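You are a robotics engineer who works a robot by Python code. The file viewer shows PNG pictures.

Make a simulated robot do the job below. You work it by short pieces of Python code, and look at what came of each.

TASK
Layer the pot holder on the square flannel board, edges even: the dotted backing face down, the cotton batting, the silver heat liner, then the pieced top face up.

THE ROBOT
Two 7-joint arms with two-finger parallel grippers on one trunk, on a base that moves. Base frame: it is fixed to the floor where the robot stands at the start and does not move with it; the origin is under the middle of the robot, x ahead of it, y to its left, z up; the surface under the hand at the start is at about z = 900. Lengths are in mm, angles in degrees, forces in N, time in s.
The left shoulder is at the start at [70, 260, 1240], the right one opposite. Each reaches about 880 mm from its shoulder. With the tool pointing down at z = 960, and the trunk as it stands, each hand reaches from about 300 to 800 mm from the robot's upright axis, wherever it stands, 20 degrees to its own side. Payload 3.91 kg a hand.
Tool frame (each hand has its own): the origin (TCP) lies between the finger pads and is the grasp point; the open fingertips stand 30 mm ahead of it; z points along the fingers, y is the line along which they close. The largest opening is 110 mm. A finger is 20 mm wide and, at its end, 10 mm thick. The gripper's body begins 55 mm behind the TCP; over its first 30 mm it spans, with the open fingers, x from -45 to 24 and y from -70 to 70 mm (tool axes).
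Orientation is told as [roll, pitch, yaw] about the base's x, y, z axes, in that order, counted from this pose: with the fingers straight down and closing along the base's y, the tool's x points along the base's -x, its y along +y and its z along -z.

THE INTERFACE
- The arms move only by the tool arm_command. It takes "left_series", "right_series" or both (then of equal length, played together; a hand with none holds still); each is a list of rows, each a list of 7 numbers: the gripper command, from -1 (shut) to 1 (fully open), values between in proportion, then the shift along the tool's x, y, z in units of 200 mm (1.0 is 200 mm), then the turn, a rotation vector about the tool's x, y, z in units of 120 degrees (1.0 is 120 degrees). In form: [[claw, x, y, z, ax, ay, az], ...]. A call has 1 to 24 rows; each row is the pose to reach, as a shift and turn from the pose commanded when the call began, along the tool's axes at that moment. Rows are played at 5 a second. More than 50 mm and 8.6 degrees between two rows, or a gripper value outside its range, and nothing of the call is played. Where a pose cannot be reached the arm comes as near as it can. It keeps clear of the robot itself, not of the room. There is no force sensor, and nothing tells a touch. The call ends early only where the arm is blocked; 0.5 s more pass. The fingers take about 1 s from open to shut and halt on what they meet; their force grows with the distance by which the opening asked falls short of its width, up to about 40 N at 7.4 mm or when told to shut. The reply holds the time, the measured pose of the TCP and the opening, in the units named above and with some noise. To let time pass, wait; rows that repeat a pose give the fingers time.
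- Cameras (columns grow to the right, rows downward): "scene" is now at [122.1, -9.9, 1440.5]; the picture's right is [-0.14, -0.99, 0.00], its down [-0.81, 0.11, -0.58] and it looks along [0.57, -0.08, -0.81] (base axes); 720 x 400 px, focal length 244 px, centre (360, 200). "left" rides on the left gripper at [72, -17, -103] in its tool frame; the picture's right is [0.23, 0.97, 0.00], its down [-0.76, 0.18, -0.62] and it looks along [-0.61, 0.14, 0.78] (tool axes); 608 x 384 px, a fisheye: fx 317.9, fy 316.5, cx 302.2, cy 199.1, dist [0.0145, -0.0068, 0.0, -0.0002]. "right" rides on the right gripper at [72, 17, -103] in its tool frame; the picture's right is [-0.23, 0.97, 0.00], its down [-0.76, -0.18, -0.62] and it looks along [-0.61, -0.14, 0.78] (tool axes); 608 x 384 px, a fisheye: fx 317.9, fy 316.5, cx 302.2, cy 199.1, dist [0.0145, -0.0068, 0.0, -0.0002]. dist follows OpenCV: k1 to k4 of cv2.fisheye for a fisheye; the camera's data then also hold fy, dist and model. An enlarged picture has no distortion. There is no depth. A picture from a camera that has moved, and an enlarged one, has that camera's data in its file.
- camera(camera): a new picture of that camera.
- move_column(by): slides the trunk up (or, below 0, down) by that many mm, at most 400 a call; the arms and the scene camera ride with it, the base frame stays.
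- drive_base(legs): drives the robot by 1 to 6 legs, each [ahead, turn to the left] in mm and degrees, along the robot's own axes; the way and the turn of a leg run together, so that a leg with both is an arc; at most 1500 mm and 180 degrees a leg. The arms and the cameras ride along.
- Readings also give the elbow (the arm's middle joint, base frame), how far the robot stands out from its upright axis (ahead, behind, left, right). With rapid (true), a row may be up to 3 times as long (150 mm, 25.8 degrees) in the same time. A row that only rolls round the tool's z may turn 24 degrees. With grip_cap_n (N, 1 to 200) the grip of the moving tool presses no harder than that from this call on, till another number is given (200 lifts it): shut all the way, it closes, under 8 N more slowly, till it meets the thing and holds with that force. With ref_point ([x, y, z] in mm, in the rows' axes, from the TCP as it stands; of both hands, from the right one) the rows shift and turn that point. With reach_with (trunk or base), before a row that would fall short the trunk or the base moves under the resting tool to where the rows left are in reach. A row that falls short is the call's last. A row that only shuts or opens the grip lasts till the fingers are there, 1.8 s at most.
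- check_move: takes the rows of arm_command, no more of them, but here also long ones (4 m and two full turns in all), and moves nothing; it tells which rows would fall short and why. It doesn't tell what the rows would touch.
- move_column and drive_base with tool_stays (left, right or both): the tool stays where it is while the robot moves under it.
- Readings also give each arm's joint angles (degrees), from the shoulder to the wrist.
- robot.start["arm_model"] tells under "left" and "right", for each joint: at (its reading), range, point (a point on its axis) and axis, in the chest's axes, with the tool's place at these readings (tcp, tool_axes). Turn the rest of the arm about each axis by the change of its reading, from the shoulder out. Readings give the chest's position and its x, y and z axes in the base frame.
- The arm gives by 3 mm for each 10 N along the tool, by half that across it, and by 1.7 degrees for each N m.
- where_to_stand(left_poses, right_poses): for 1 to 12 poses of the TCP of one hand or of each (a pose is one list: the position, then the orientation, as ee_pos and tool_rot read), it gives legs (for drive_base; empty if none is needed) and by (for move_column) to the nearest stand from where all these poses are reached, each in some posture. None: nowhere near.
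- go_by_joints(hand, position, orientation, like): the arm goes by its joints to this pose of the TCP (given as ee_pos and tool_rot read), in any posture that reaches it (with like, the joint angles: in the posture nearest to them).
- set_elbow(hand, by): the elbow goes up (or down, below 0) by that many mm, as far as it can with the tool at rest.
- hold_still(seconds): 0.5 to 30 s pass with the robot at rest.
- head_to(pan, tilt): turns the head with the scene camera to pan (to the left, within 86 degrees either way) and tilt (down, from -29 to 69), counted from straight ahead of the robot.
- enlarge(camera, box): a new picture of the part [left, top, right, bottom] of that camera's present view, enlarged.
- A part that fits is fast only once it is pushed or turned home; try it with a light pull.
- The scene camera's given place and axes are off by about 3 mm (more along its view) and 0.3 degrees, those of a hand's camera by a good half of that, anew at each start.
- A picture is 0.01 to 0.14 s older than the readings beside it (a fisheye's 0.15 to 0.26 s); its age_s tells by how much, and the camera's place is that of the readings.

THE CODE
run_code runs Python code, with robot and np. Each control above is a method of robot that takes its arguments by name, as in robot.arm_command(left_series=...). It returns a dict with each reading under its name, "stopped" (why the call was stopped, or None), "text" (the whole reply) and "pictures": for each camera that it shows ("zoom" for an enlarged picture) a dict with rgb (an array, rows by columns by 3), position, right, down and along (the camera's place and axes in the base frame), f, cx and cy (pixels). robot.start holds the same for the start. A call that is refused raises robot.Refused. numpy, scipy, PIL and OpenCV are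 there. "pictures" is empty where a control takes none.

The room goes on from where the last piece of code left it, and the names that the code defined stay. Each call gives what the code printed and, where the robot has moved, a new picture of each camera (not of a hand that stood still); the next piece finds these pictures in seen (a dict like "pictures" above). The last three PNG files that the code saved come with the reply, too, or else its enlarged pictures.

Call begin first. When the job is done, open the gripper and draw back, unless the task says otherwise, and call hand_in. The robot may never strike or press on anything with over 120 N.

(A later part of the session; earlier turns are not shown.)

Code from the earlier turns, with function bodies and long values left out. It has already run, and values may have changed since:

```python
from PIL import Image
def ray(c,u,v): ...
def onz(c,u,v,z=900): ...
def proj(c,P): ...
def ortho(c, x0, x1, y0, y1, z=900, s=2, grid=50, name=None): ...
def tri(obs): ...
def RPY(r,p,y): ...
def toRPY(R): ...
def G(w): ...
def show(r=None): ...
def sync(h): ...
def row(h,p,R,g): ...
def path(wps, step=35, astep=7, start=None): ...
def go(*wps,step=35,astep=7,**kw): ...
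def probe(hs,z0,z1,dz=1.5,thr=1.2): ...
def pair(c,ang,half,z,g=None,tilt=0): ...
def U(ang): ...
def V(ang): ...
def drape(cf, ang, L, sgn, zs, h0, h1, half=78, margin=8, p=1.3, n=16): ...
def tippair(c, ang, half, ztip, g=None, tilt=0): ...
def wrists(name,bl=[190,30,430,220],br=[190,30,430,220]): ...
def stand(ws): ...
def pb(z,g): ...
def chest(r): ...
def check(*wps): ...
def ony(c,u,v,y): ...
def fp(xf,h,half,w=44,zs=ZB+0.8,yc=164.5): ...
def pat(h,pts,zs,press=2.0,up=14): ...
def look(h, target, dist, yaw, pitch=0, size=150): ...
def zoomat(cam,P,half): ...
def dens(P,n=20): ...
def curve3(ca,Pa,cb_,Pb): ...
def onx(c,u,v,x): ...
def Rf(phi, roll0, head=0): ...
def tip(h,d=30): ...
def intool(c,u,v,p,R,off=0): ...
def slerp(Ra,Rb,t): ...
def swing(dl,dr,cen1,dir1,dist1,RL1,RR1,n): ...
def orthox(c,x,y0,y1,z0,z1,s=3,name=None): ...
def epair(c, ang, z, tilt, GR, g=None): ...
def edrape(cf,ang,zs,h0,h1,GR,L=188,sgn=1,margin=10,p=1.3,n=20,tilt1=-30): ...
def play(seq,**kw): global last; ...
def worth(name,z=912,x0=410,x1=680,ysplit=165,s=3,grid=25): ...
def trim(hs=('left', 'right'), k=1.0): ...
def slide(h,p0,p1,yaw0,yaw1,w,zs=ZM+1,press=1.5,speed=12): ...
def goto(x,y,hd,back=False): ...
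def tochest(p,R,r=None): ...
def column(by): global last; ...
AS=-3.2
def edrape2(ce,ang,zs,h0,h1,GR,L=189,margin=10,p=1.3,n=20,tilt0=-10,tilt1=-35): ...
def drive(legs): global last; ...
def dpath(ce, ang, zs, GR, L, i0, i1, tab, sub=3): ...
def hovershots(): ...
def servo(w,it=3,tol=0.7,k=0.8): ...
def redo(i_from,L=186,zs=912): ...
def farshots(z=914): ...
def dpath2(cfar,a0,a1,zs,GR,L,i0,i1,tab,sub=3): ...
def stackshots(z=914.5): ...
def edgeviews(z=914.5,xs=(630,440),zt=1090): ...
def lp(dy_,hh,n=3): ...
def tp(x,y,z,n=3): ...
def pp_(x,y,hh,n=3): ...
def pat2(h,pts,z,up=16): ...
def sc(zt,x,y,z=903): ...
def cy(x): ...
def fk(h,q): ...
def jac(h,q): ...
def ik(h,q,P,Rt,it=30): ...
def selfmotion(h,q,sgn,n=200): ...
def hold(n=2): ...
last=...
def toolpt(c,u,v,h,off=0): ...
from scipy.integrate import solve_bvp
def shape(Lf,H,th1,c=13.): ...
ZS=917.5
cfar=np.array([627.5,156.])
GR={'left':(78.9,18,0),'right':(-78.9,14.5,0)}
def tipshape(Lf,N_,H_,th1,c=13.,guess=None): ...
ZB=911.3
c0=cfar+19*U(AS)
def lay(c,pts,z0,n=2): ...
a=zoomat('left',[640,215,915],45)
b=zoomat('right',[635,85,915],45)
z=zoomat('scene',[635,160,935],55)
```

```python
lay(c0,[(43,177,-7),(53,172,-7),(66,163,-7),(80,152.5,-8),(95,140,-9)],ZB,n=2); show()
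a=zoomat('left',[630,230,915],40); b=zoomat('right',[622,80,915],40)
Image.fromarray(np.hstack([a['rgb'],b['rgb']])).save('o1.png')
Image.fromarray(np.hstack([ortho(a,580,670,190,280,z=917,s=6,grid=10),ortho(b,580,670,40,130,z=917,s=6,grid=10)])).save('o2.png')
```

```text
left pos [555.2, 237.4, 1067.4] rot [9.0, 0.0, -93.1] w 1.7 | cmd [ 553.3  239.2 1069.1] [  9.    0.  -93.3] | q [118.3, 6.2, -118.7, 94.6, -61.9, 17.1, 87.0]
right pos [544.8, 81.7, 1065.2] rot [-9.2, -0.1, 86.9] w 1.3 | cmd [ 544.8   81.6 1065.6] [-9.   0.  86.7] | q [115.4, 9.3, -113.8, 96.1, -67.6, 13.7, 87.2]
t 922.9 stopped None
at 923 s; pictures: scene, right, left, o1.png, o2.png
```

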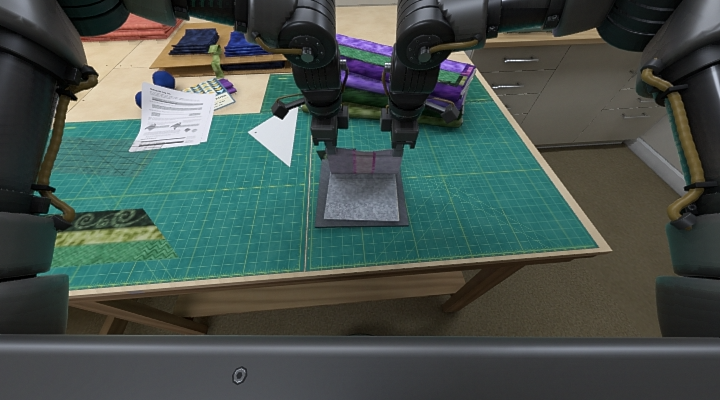

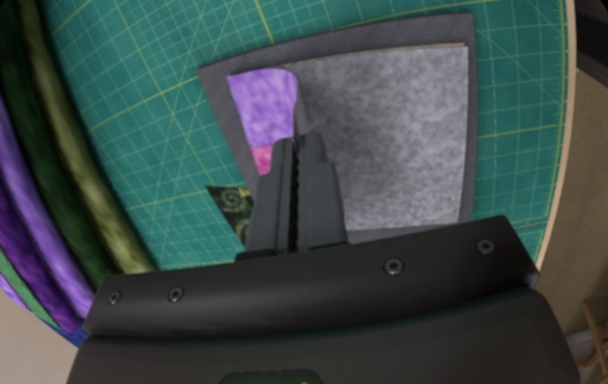

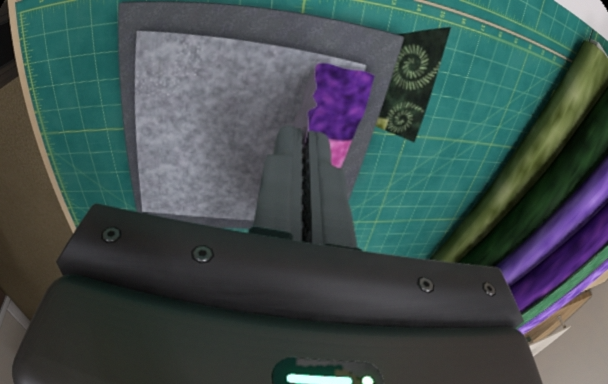

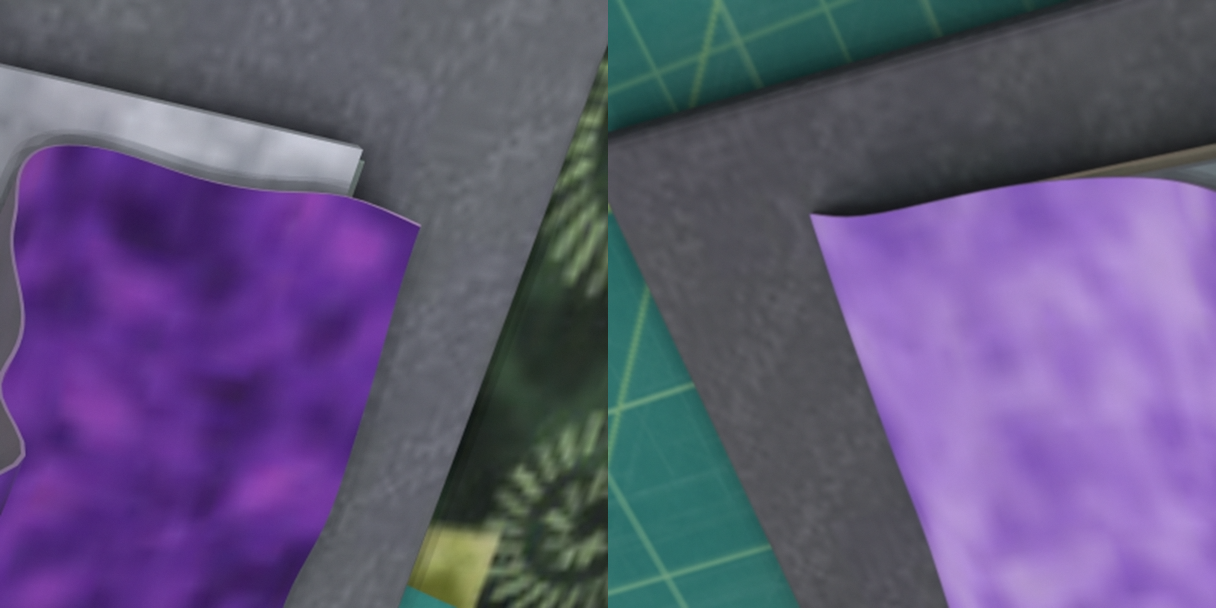

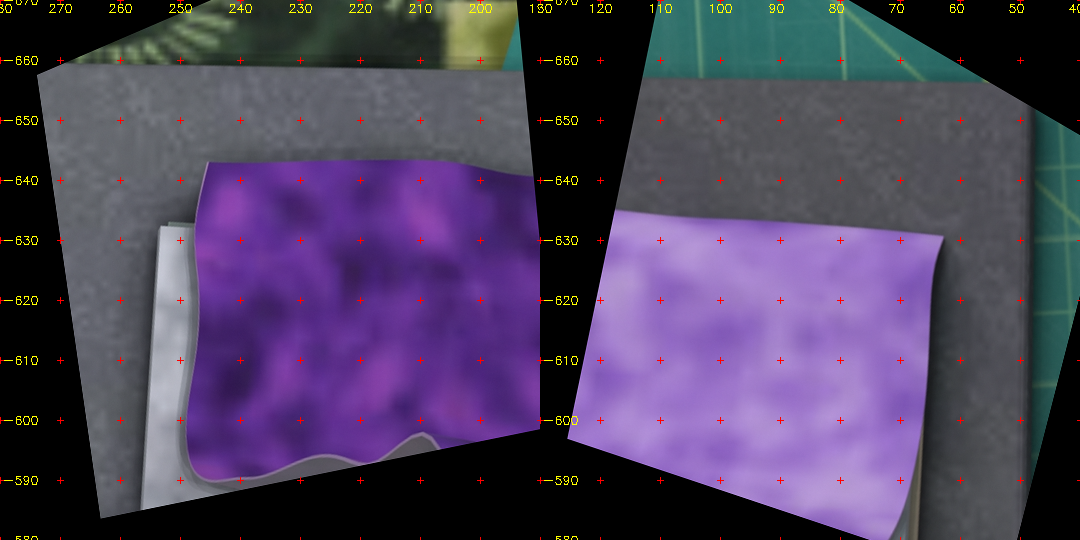

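```python
cf=cfar+np.array([0,2.7]); c0=cf+19*U(AS)
go({**epair(c0-101*U(AS),-3.3,ZB+140,-9,GR),'n':4},{'n':2}); show()
def farv(name='o2.png',zz=917):
    a=zoomat('left',[625,235,915],40); b=zoomat('right',[615,80,915],40)
    Image.fromarray(np.hstack([a['rgb'],b['rgb']])).save('o1.png')
    Image.fromarray(np.hstack([ortho(a,570,660,190,280,z=zz,s=6,grid=10),ortho(b,570,660,40,130,z=zz,s=6,grid=10)])).save(name); return a,b
a,b=farv()
```

```text
left pos [549.0, 241.7, 1067.9] rot [9.1, 0.0, -93.1] w 1.7 | cmd [ 547.4  242.2 1069.1] [  9.    0.  -93.3] | q [118.5, 7.0, -118.3, 96.6, -62.0, 16.3, 88.0]
right pos [538.7, 84.5, 1066.0] rot [-9.2, -0.1, 86.8] w 1.3 | cmd [ 538.8   84.6 1065.6] [-9.   0.  86.7] | q [116.3, 9.1, -114.4, 97.6, -66.6, 14.0, 88.8]
t 924.2 stopped None
at 924 s; pictures: scene, right, left, o1.png, o2.png
```

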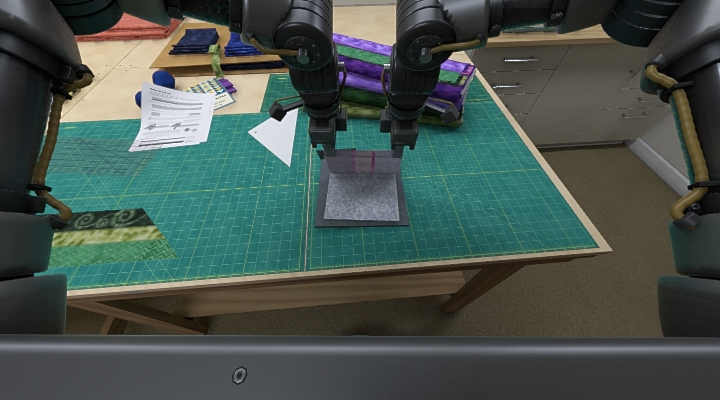

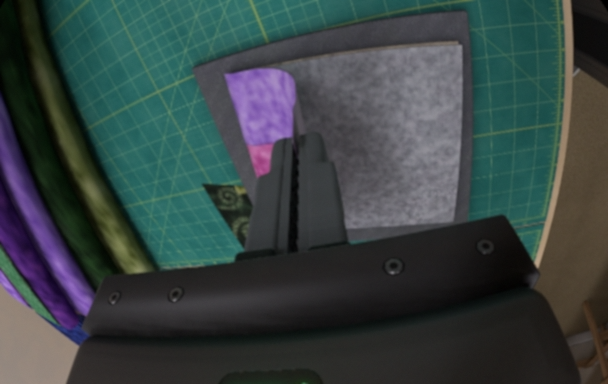

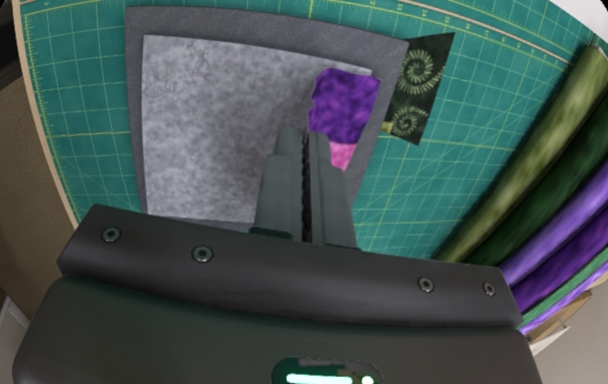

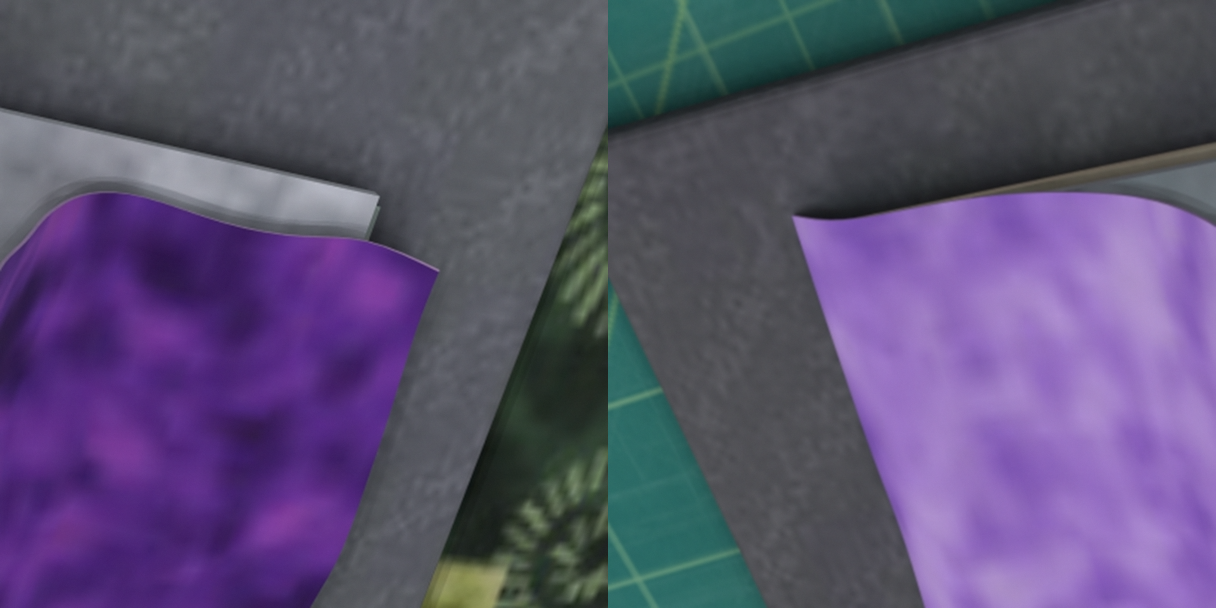

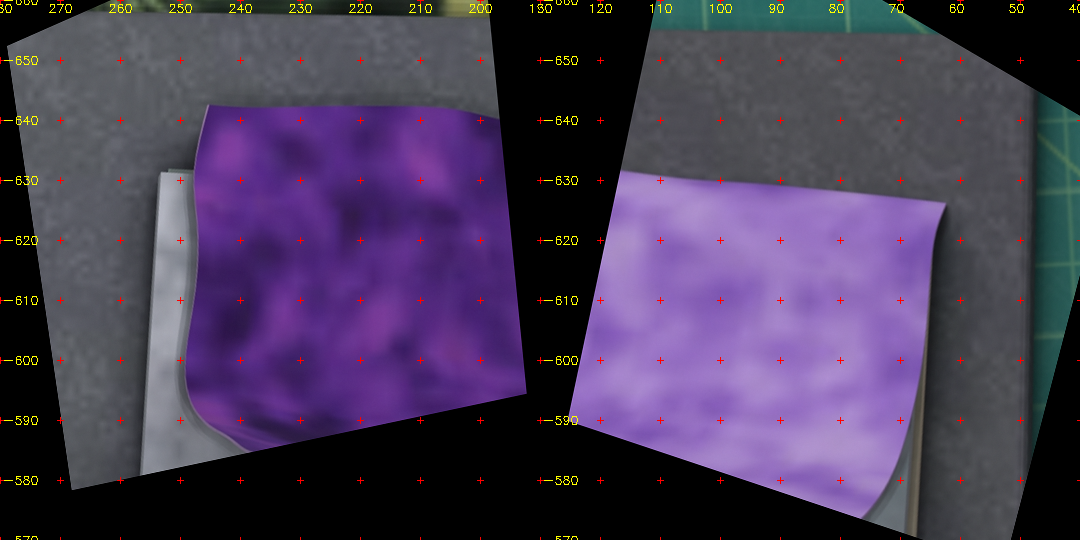

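```python
go({**epair(c0-104*U(AS)+[0,0.5],-1.2,ZB+140,-9,GR),'n':4},{'n':3}); show()
a,b=farv()
```

```text
left pos [542.3, 241.4, 1067.7] rot [8.9, 0.3, -91.0] w 1.7 | cmd [ 541.5  242.9 1069.1] [  9.    0.  -91.2] | q [118.7, 6.8, -117.7, 97.7, -63.0, 16.1, 91.0]
right pos [538.4, 83.7, 1065.7] rot [-9.0, -0.1, 88.5] w 1.3 | cmd [ 538.7   85.1 1065.6] [-9.   0.  88.8] | q [116.3, 9.2, -114.4, 97.6, -66.3, 14.1, 87.0]
t 925.7 stopped None
at 926 s; pictures: scene, left, o1.png, o2.png
```

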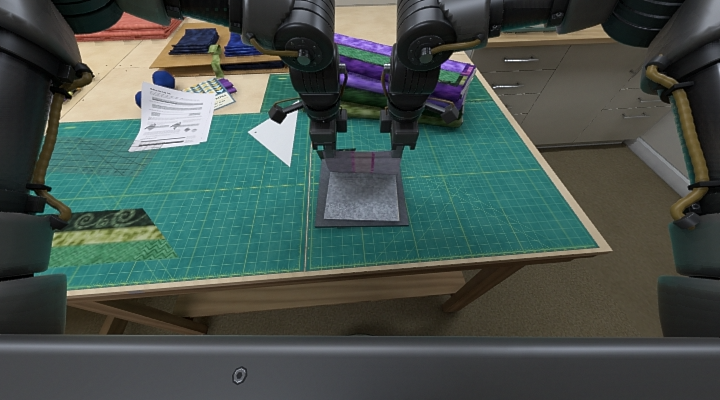

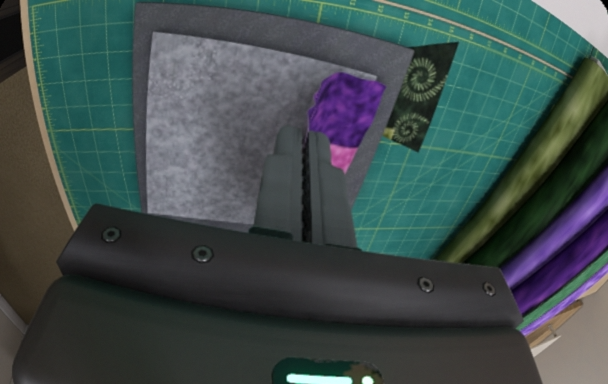

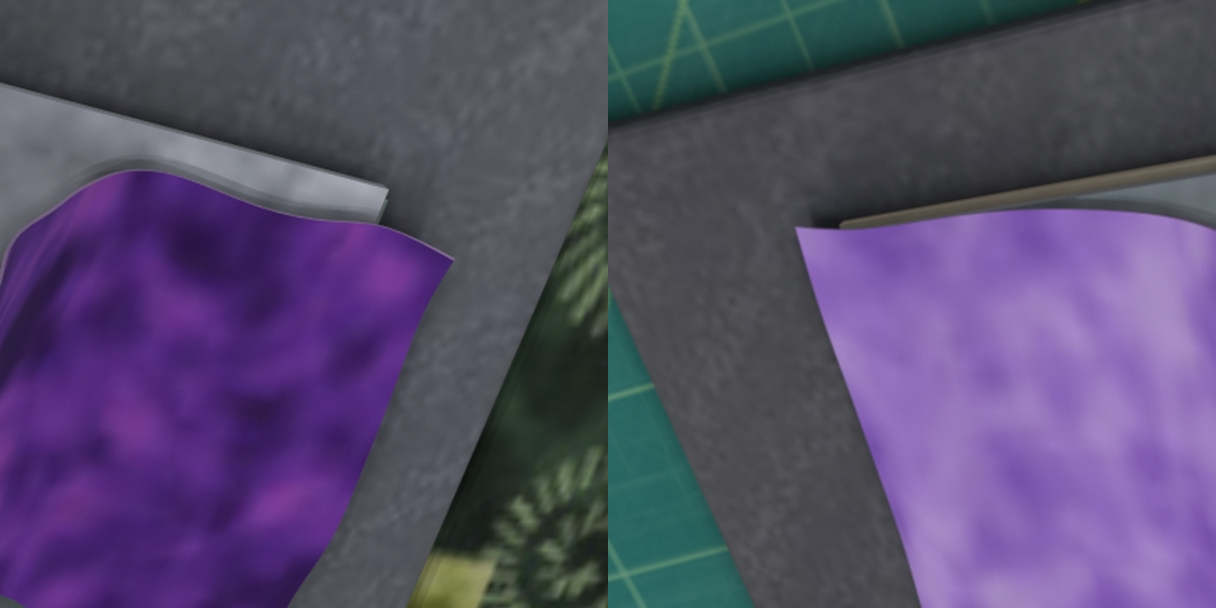

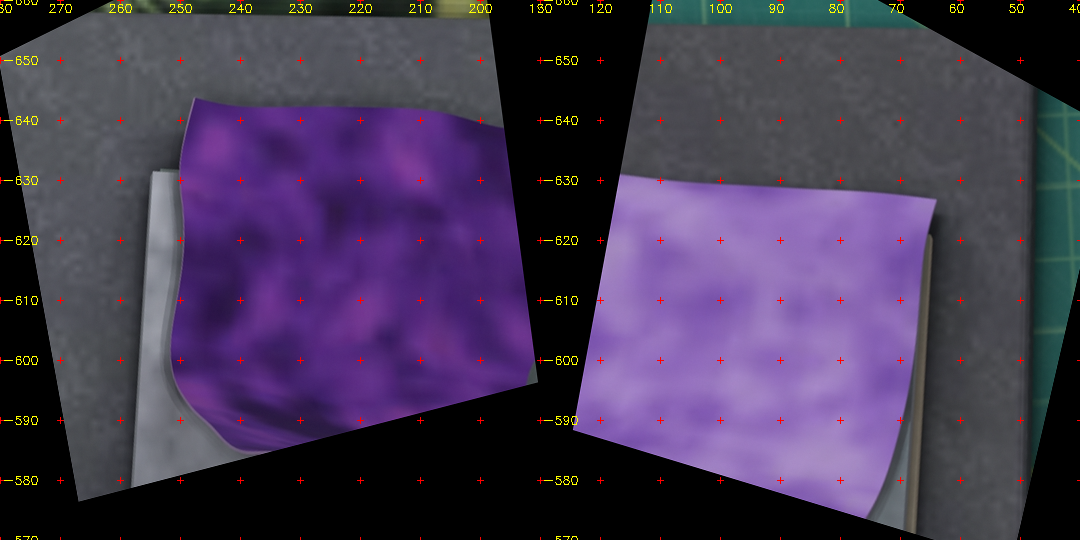

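```python
for ly,tl in [(20,-9),(35,-11),(50,-14),(70,-18),(90,-22),(110,-25),(125,-27),(135,-27)]:
    o=[]
    for mu in (0.3,0.6,0.9):
        th_=np.radians(90+tl); x_,z_,_,_=shape(170-ly,mu*(ly+10),th_,13.); o+= [(round(ly+x_+14*np.cos(th_),1),round(z_+14*np.sin(th_),1))]
    print(ly,tl,[(float(u),float(v)) for u,v in o])
cf=cfar+np.array([0,3.0])
def lay2(pts,n=3): go(*[{**epair(cf-d*U(AS),an,ZS+h,t,GR),'n':n} for d,h,t,an in pts],{'n':3})
lay2([(98,122,-11,-1.5),(114,106,-14,-1.8),(131,87,-17,-2.2),(145,70,-20,-2.5)]); show()
a,b=worth('o2.png',z=917.5,ysplit=160); Image.fromarray(np.hstack([a['rgb'],b['rgb']])).save('o1.png')
```

```text
20 -9 [(68.4, 143.0), (83.2, 137.0), (95.1, 130.8)]
35 -11 [(90.2, 125.0), (107.7, 116.0), (120.4, 107.4)]
50 -14 [(110.3, 107.0), (128.0, 95.7), (139.6, 85.8)]
70 -18 [(133.5, 83.3), (148.7, 70.6), (156.9, 61.0)]
90 -22 [(152.2, 60.8), (162.4, 49.2), (167.0, 41.8)]
110 -25 [(165.1, 41.0), (170.1, 32.9), (172.1, 28.5)]
125 -27 [(170.9, 29.3), (173.2, 24.5), (174.1, 22.0)]
135 -27 [(172.8, 23.8), (174.1, 20.9), (174.7, 19.3)]
left pos [480.8, 244.2, 1004.3] rot [20.1, 0.0, -92.5] w 1.7 | cmd [ 480.   246.2 1004.4] [ 20.   -0.  -92.5] | q [114.3, 5.3, -119.3, 119.1, -62.3, -9.8, 109.9]
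right pos [473.5, 88.2, 1001.2] rot [-20.0, -0.1, 87.6] w 1.3 | cmd [ 474.3   88.5 1001.1] [-20.    0.   87.5] | q [111.2, 7.6, -115.5, 119.6, -67.1, -11.1, 109.7]
t 928.8 stopped None
at 929 s; pictures: scene, right, left, o2.png, o1.png
```

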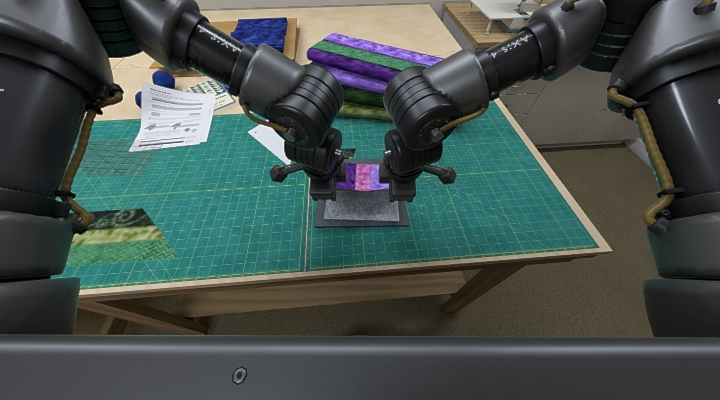

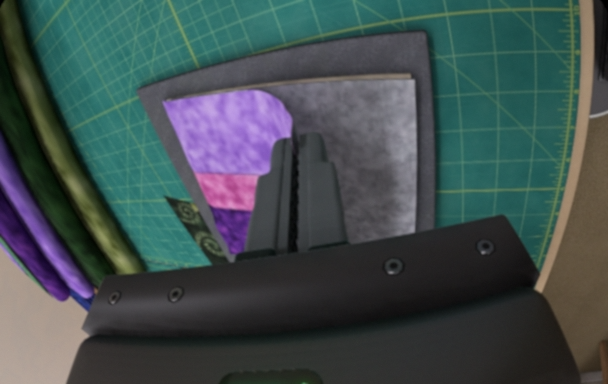

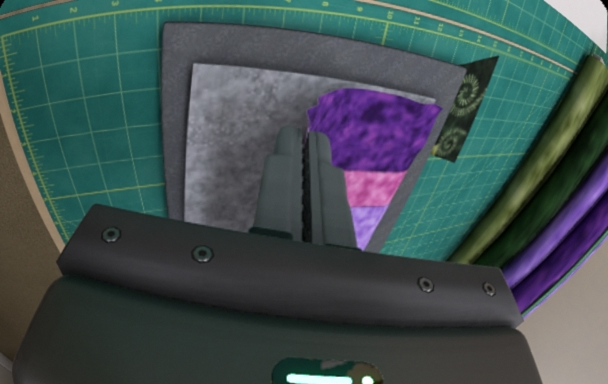

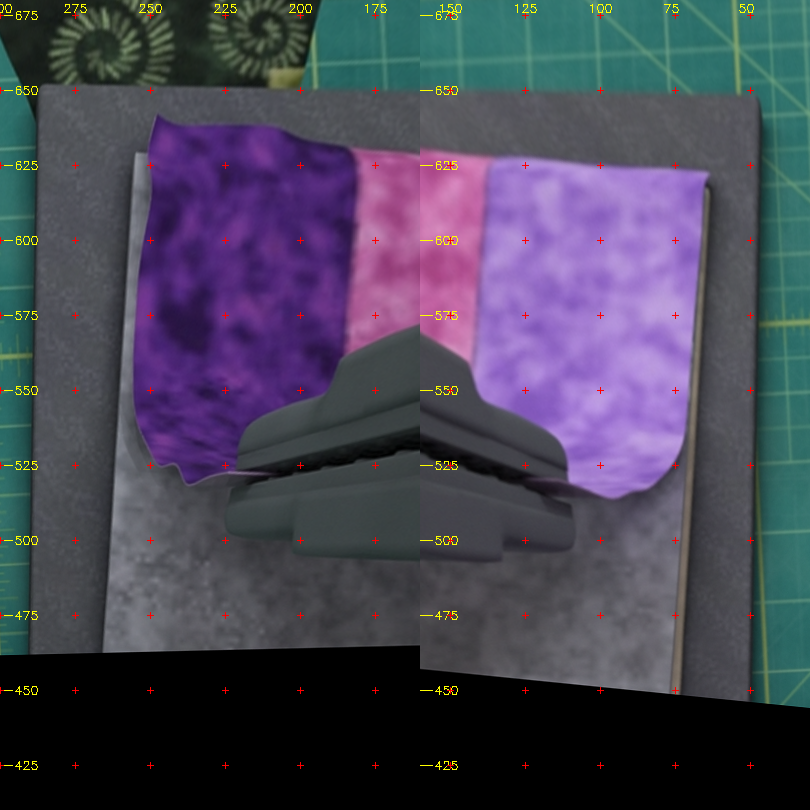

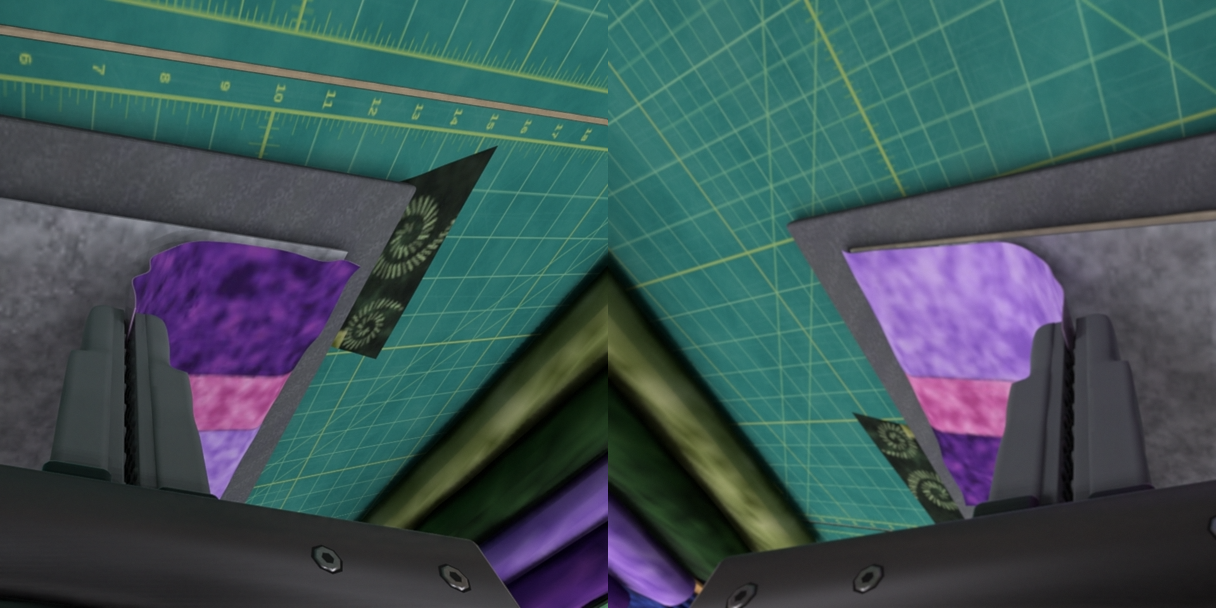

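```python
lay2([(156,56,-23,-2.6),(165,43,-25,-2.8),(171,33,-26,-2.9)]); show()
a,b=worth('o2.png',z=917.5,ysplit=160); Image.fromarray(np.hstack([a['rgb'],b['rgb']])).save('o1.png')
z=zoomat('scene',[540,160,917],62); Image.fromarray(z['rgb']).save('o3.png')
```

```text
left pos [453.0, 246.1, 965.7] rot [26.0, -0.1, -92.9] w 1.7 | cmd [452.9 247.7 966.7] [ 26.    0.  -92.9] | q [110.0, 0.1, -122.8, 125.8, -65.3, -23.9, 121.5]
right pos [445.0, 89.8, 963.9] rot [-26.1, -0.3, 87.2] w 1.3 | cmd [446.4  90.1 963.5] [-26.    0.   87.1] | q [107.6, 1.4, -120.4, 126.3, -69.6, -24.7, 123.4]
t 931.3 stopped None
at 931 s; pictures: scene, right, left, o2.png, o1.png, o3.png
```

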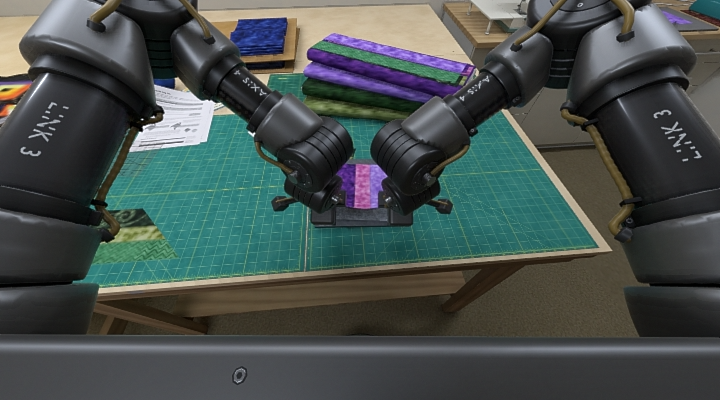

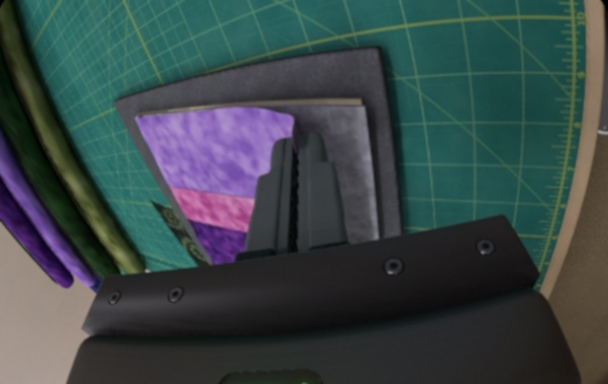

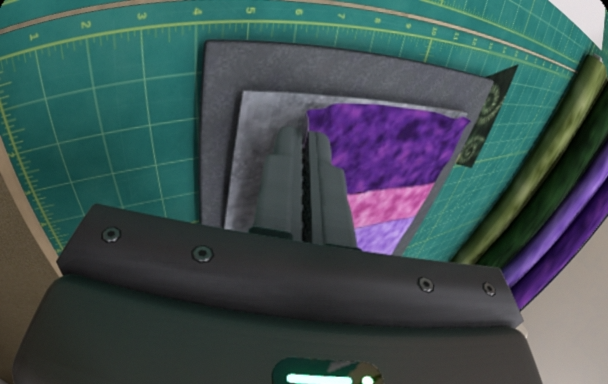

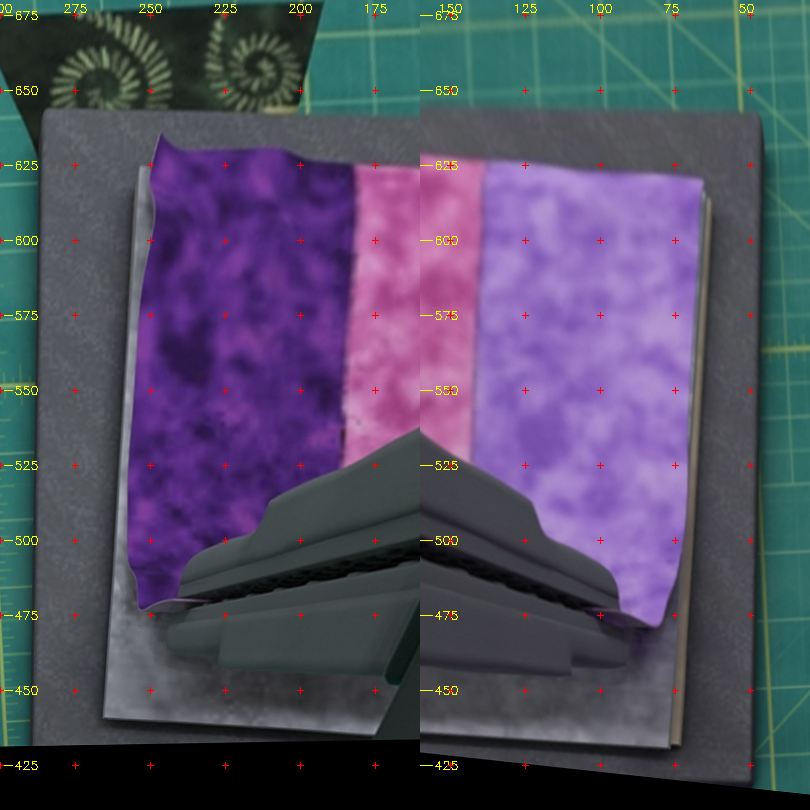

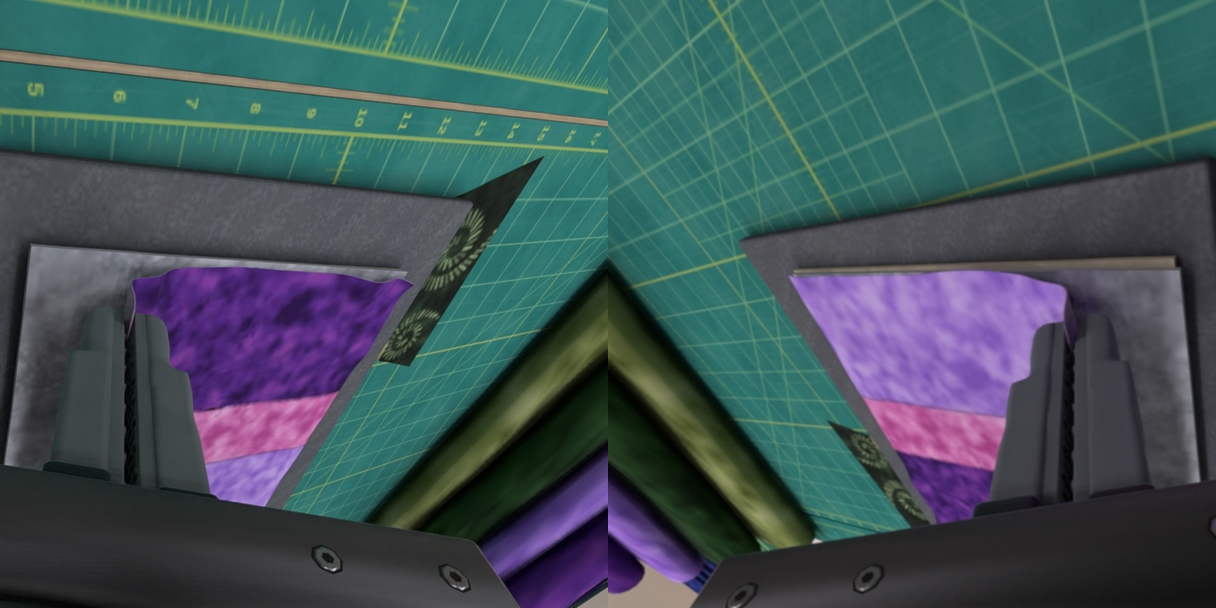

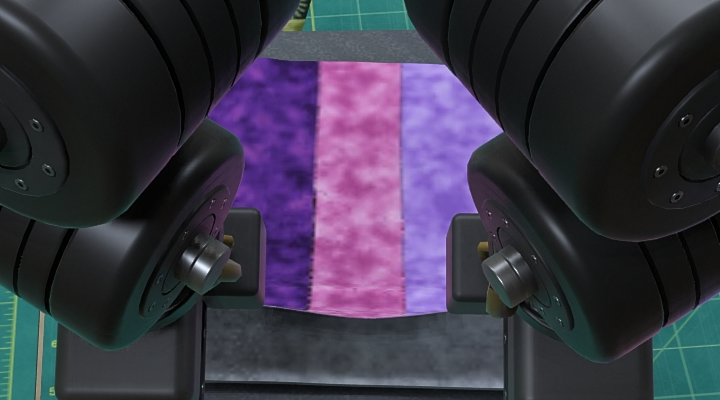

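```python
for zz in (915,916.5,918):
    print(zz,'top far',[onz(z,u,v,zz)[:2].round(1) for u,v in [(270,58),(318,61),(402,63),(445,65)]],'liner near',[onz(z,u,v,zz)[:2].round(1) for u,v in [(230,382),(480,388)]])
print('board far',[onz(z,u,v,911)[:2].round(1) for u,v in [(310,31),(410,31)]])
print('L corner',tri([(a,412,285),(a,412,285.01)]) if 0 else '')
Image.fromarray(ortho(z,420,680,100,220,z=916.5,s=3,grid=20)).save('o1.png')
```

```text
915 top far [array([637.3, 202.1]), array([634.2, 177.4]), array([631.2, 134.2]), array([629. , 112.2])] liner near [array([442.1, 220.8]), array([435. , 112.3])]
916.5 top far [array([635.8, 202.1]), array([632.8, 177.4]), array([629.7, 134.3]), array([627.5, 112.4])] liner near [array([441.2, 220.7]), array([434.1, 112.5])]
918 top far [array([634.3, 202. ]), array([631.3, 177.4]), array([628.3, 134.5]), array([626. , 112.6])] liner near [array([440.3, 220.6]), array([433.2, 112.7])]
board far [array([660.3, 181. ]), array([658.3, 128.1])]
L corner
at 931 s; pictures: o1.png
```

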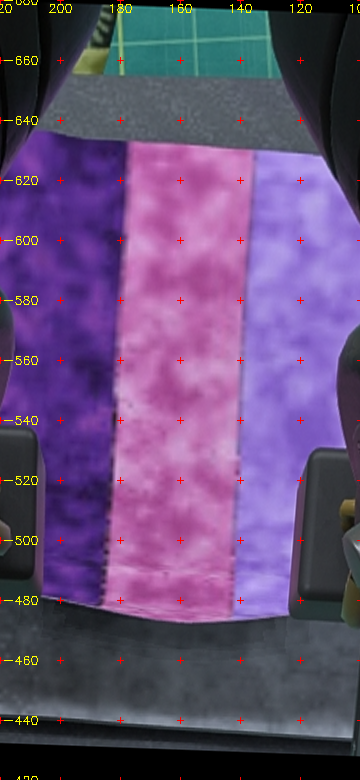

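```python
lay2([(175.5,32,-26,-2.8)],n=4); show()
a,b=worth('o2.png',z=917.5,ysplit=160); Image.fromarray(np.hstack([a['rgb'],b['rgb']])).save('o1.png')
z=zoomat('scene',[540,160,917],62)
Image.fromarray(ortho(z,420,680,100,220,z=917.5,s=3.4,grid=20)).save('o3.png')
print(check(epair(cf-186*U(AS),-2.8,ZS+36,-24,GR,g=30),epair(cf-200*U(AS),-2.8,ZS+42,-20,GR),epair(cf-210*U(AS),-2.8,ZS+70,-12,GR))[:300])
```

```text
left pos [449.5, 247.4, 962.8] rot [25.9, -0.2, -93.0] w 1.7 | cmd [448.2 248.  965.7] [ 26.    0.  -92.8] | q [109.8, -0.2, -123.0, 126.6, -65.6, -24.3, 122.6]
right pos [441.8, 90.7, 963.8] rot [-26.1, -0.3, 87.2] w 1.3 | cmd [442.1  90.3 962.5] [-26.    0.   87.2] | q [107.5, 0.9, -120.5, 127.0, -70.0, -25.0, 124.6]
t 932.8 stopped None
every row is in reach
at 933 s; pictures: scene, right, left, o2.png, o1.png, o3.png
```

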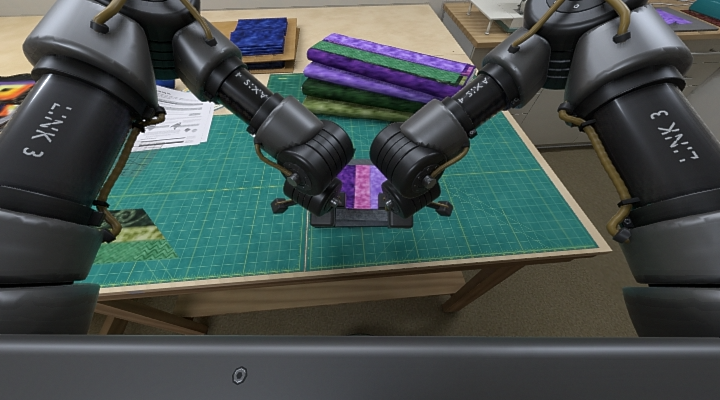

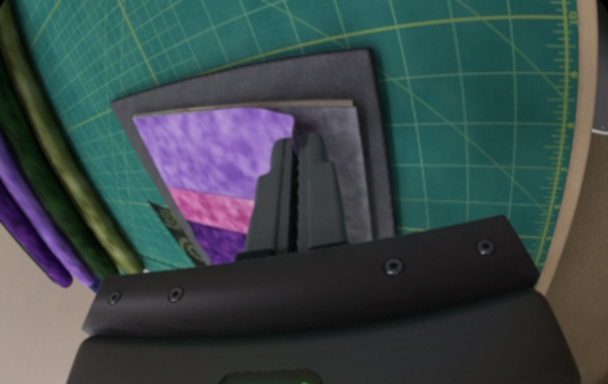

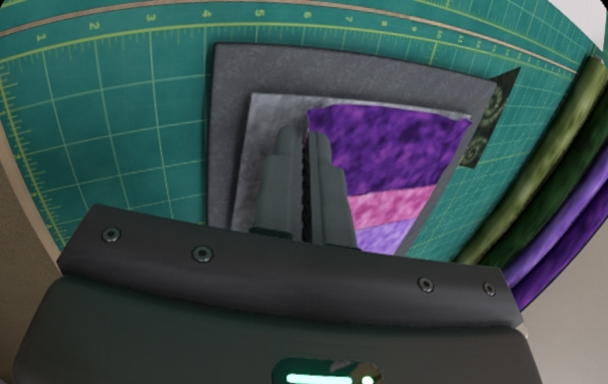

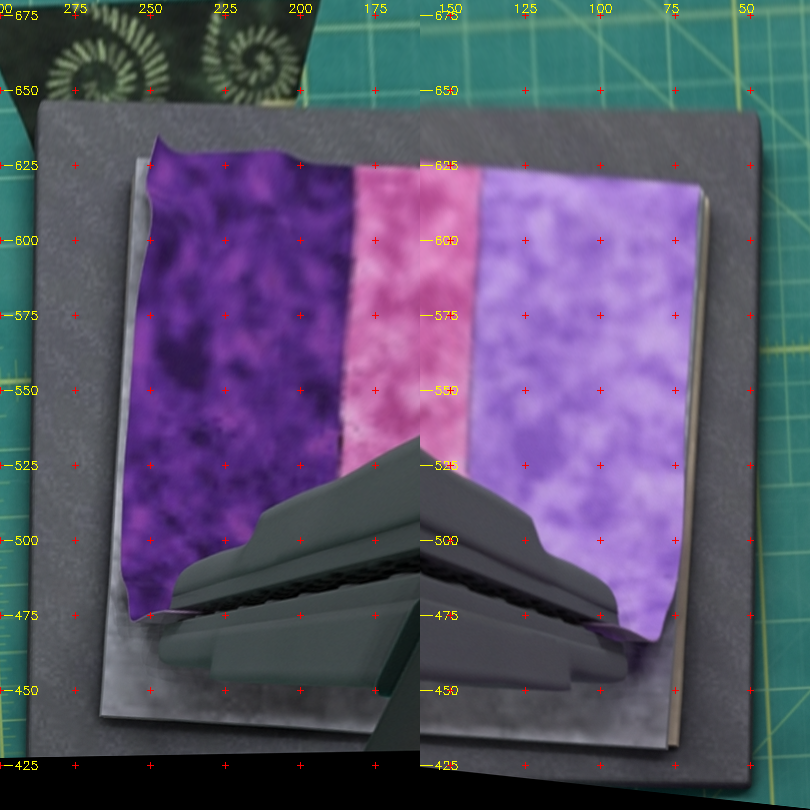

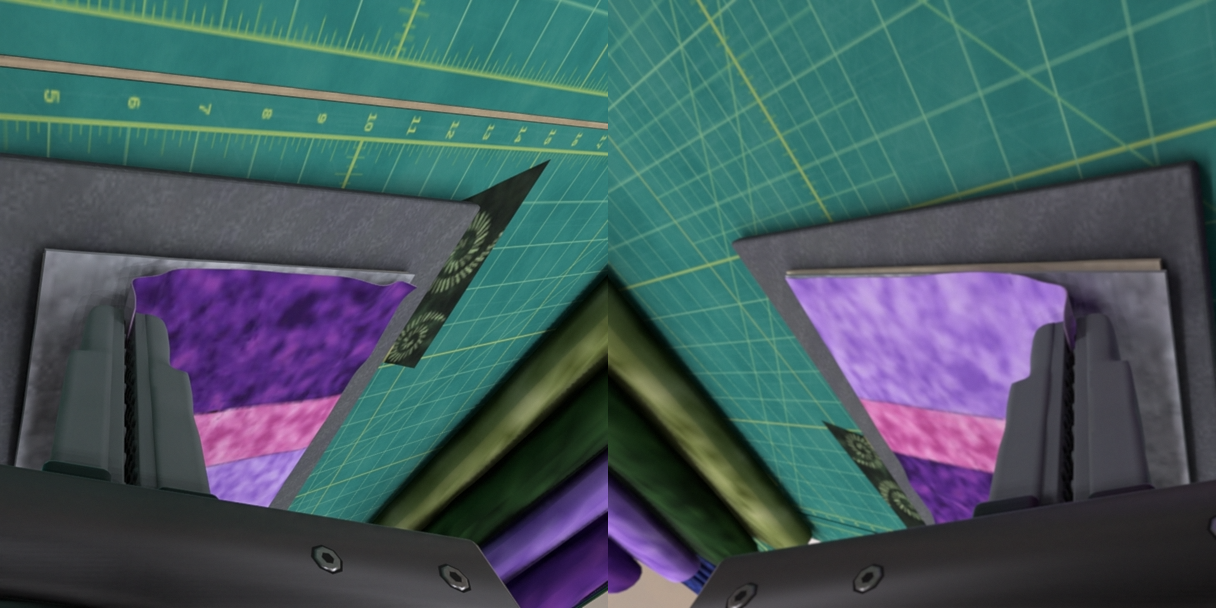

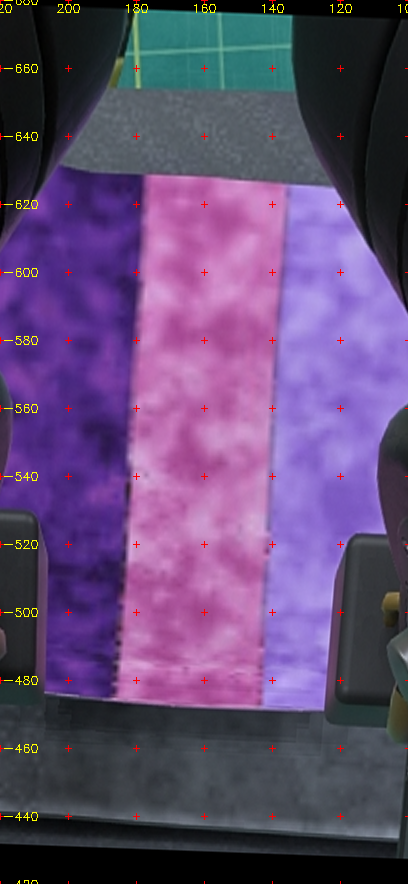

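```python
go({**epair(cf-175.5*U(AS),-2.8,ZS+33,-26,GR,g=10),'n':4},{'n':2})
print(last['left_grip_width'],last['right_grip_width'])
go({**epair(cf-181*U(AS),-2.8,ZS+37,-25,GR,g=34),'n':6},{'n':1})
a,b=wrists('o1.png',bl=[210,60,380,200],br=[230,60,400,200])
go({**epair(cf-196*U(AS),-2.8,ZS+42,-21,GR,g=40),'n':6},{'n':1})
a,b=wrists('o2.png',bl=[210,60,380,200],br=[230,60,400,200]); show()
```

```text
8.6 8.4
left pos [429.8, 244.8, 974.8] rot [21.1, -0.2, -92.7] w 40.1 | cmd [429.2 249.1 976.3] [ 21.    0.  -92.8] | q [112.0, 0.8, -120.8, 128.2, -64.0, -17.9, 122.6]
right pos [422.5, 91.9, 972.3] rot [-21.2, -0.2, 87.2] w 39.7 | cmd [422.8  91.4 973. ] [-21.    0.   87.2] | q [109.0, 2.3, -117.6, 128.8, -69.2, -18.7, 124.1]
t 938.5 stopped None
at 939 s; pictures: scene, right, left, o1.png, o2.png
```

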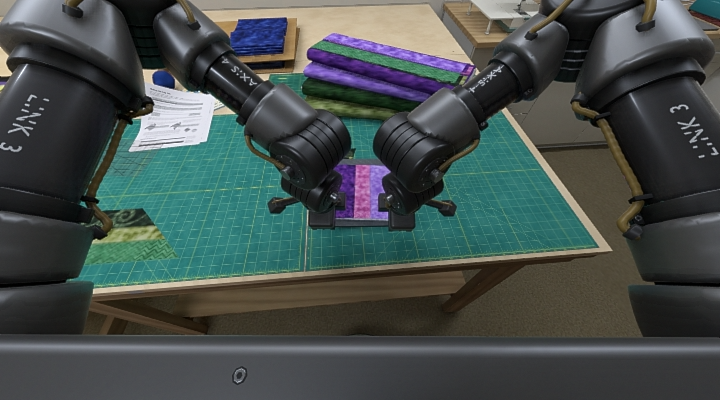

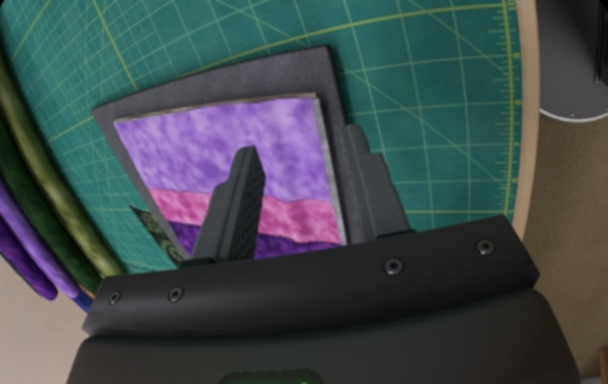

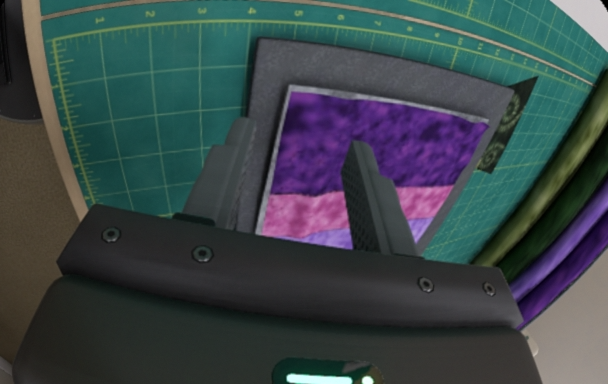

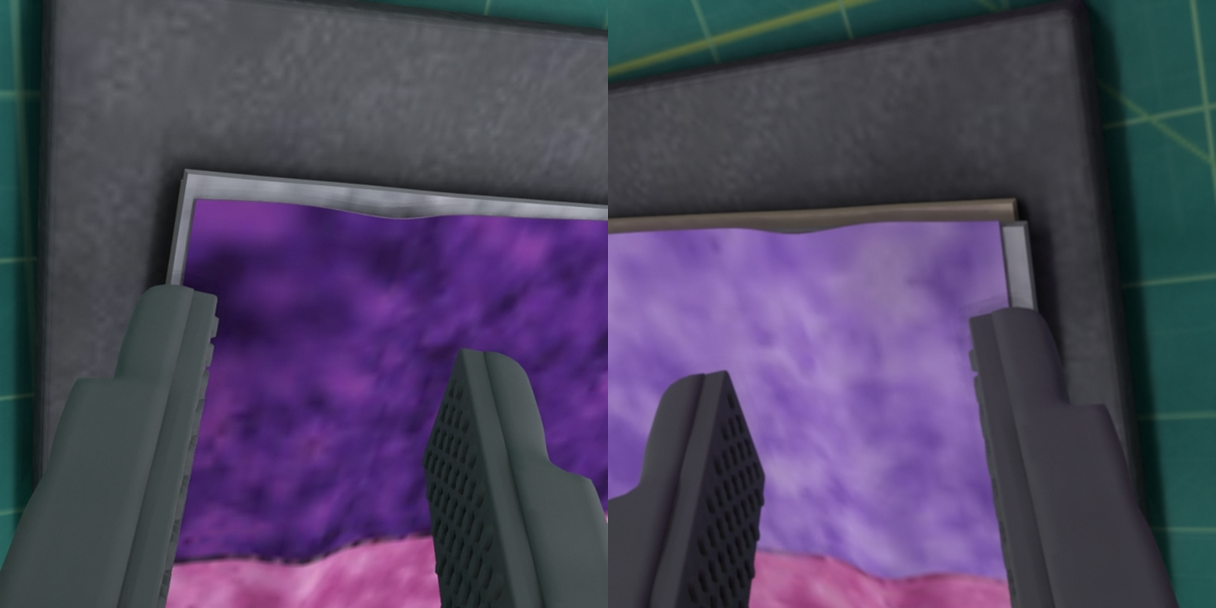

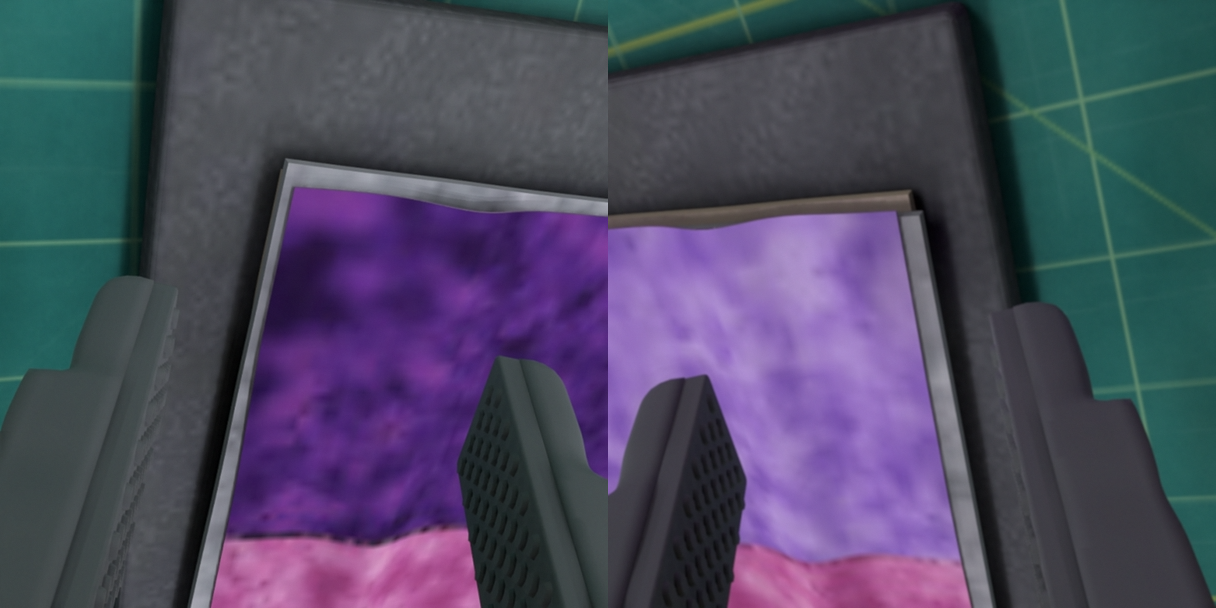

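```python
go({**epair(cf-198*U(AS),-2.8,ZS+80,-10,GR),'n':5})
go({'left':dict(p=[470,255,1060],r=[0,0,-93],g=G(110)),'right':dict(p=[460,70,1060],r=[0,0,87],g=G(110))},{'n':2})
go({'left':dict(p=[490,258,1060]),'right':dict(p=[480,72,1060])},{'n':2})
a,b,z=stackshots(917.5)
```

```text
at 944 s; pictures: scene, right, left, o2.png, o1.png, o3.png
```

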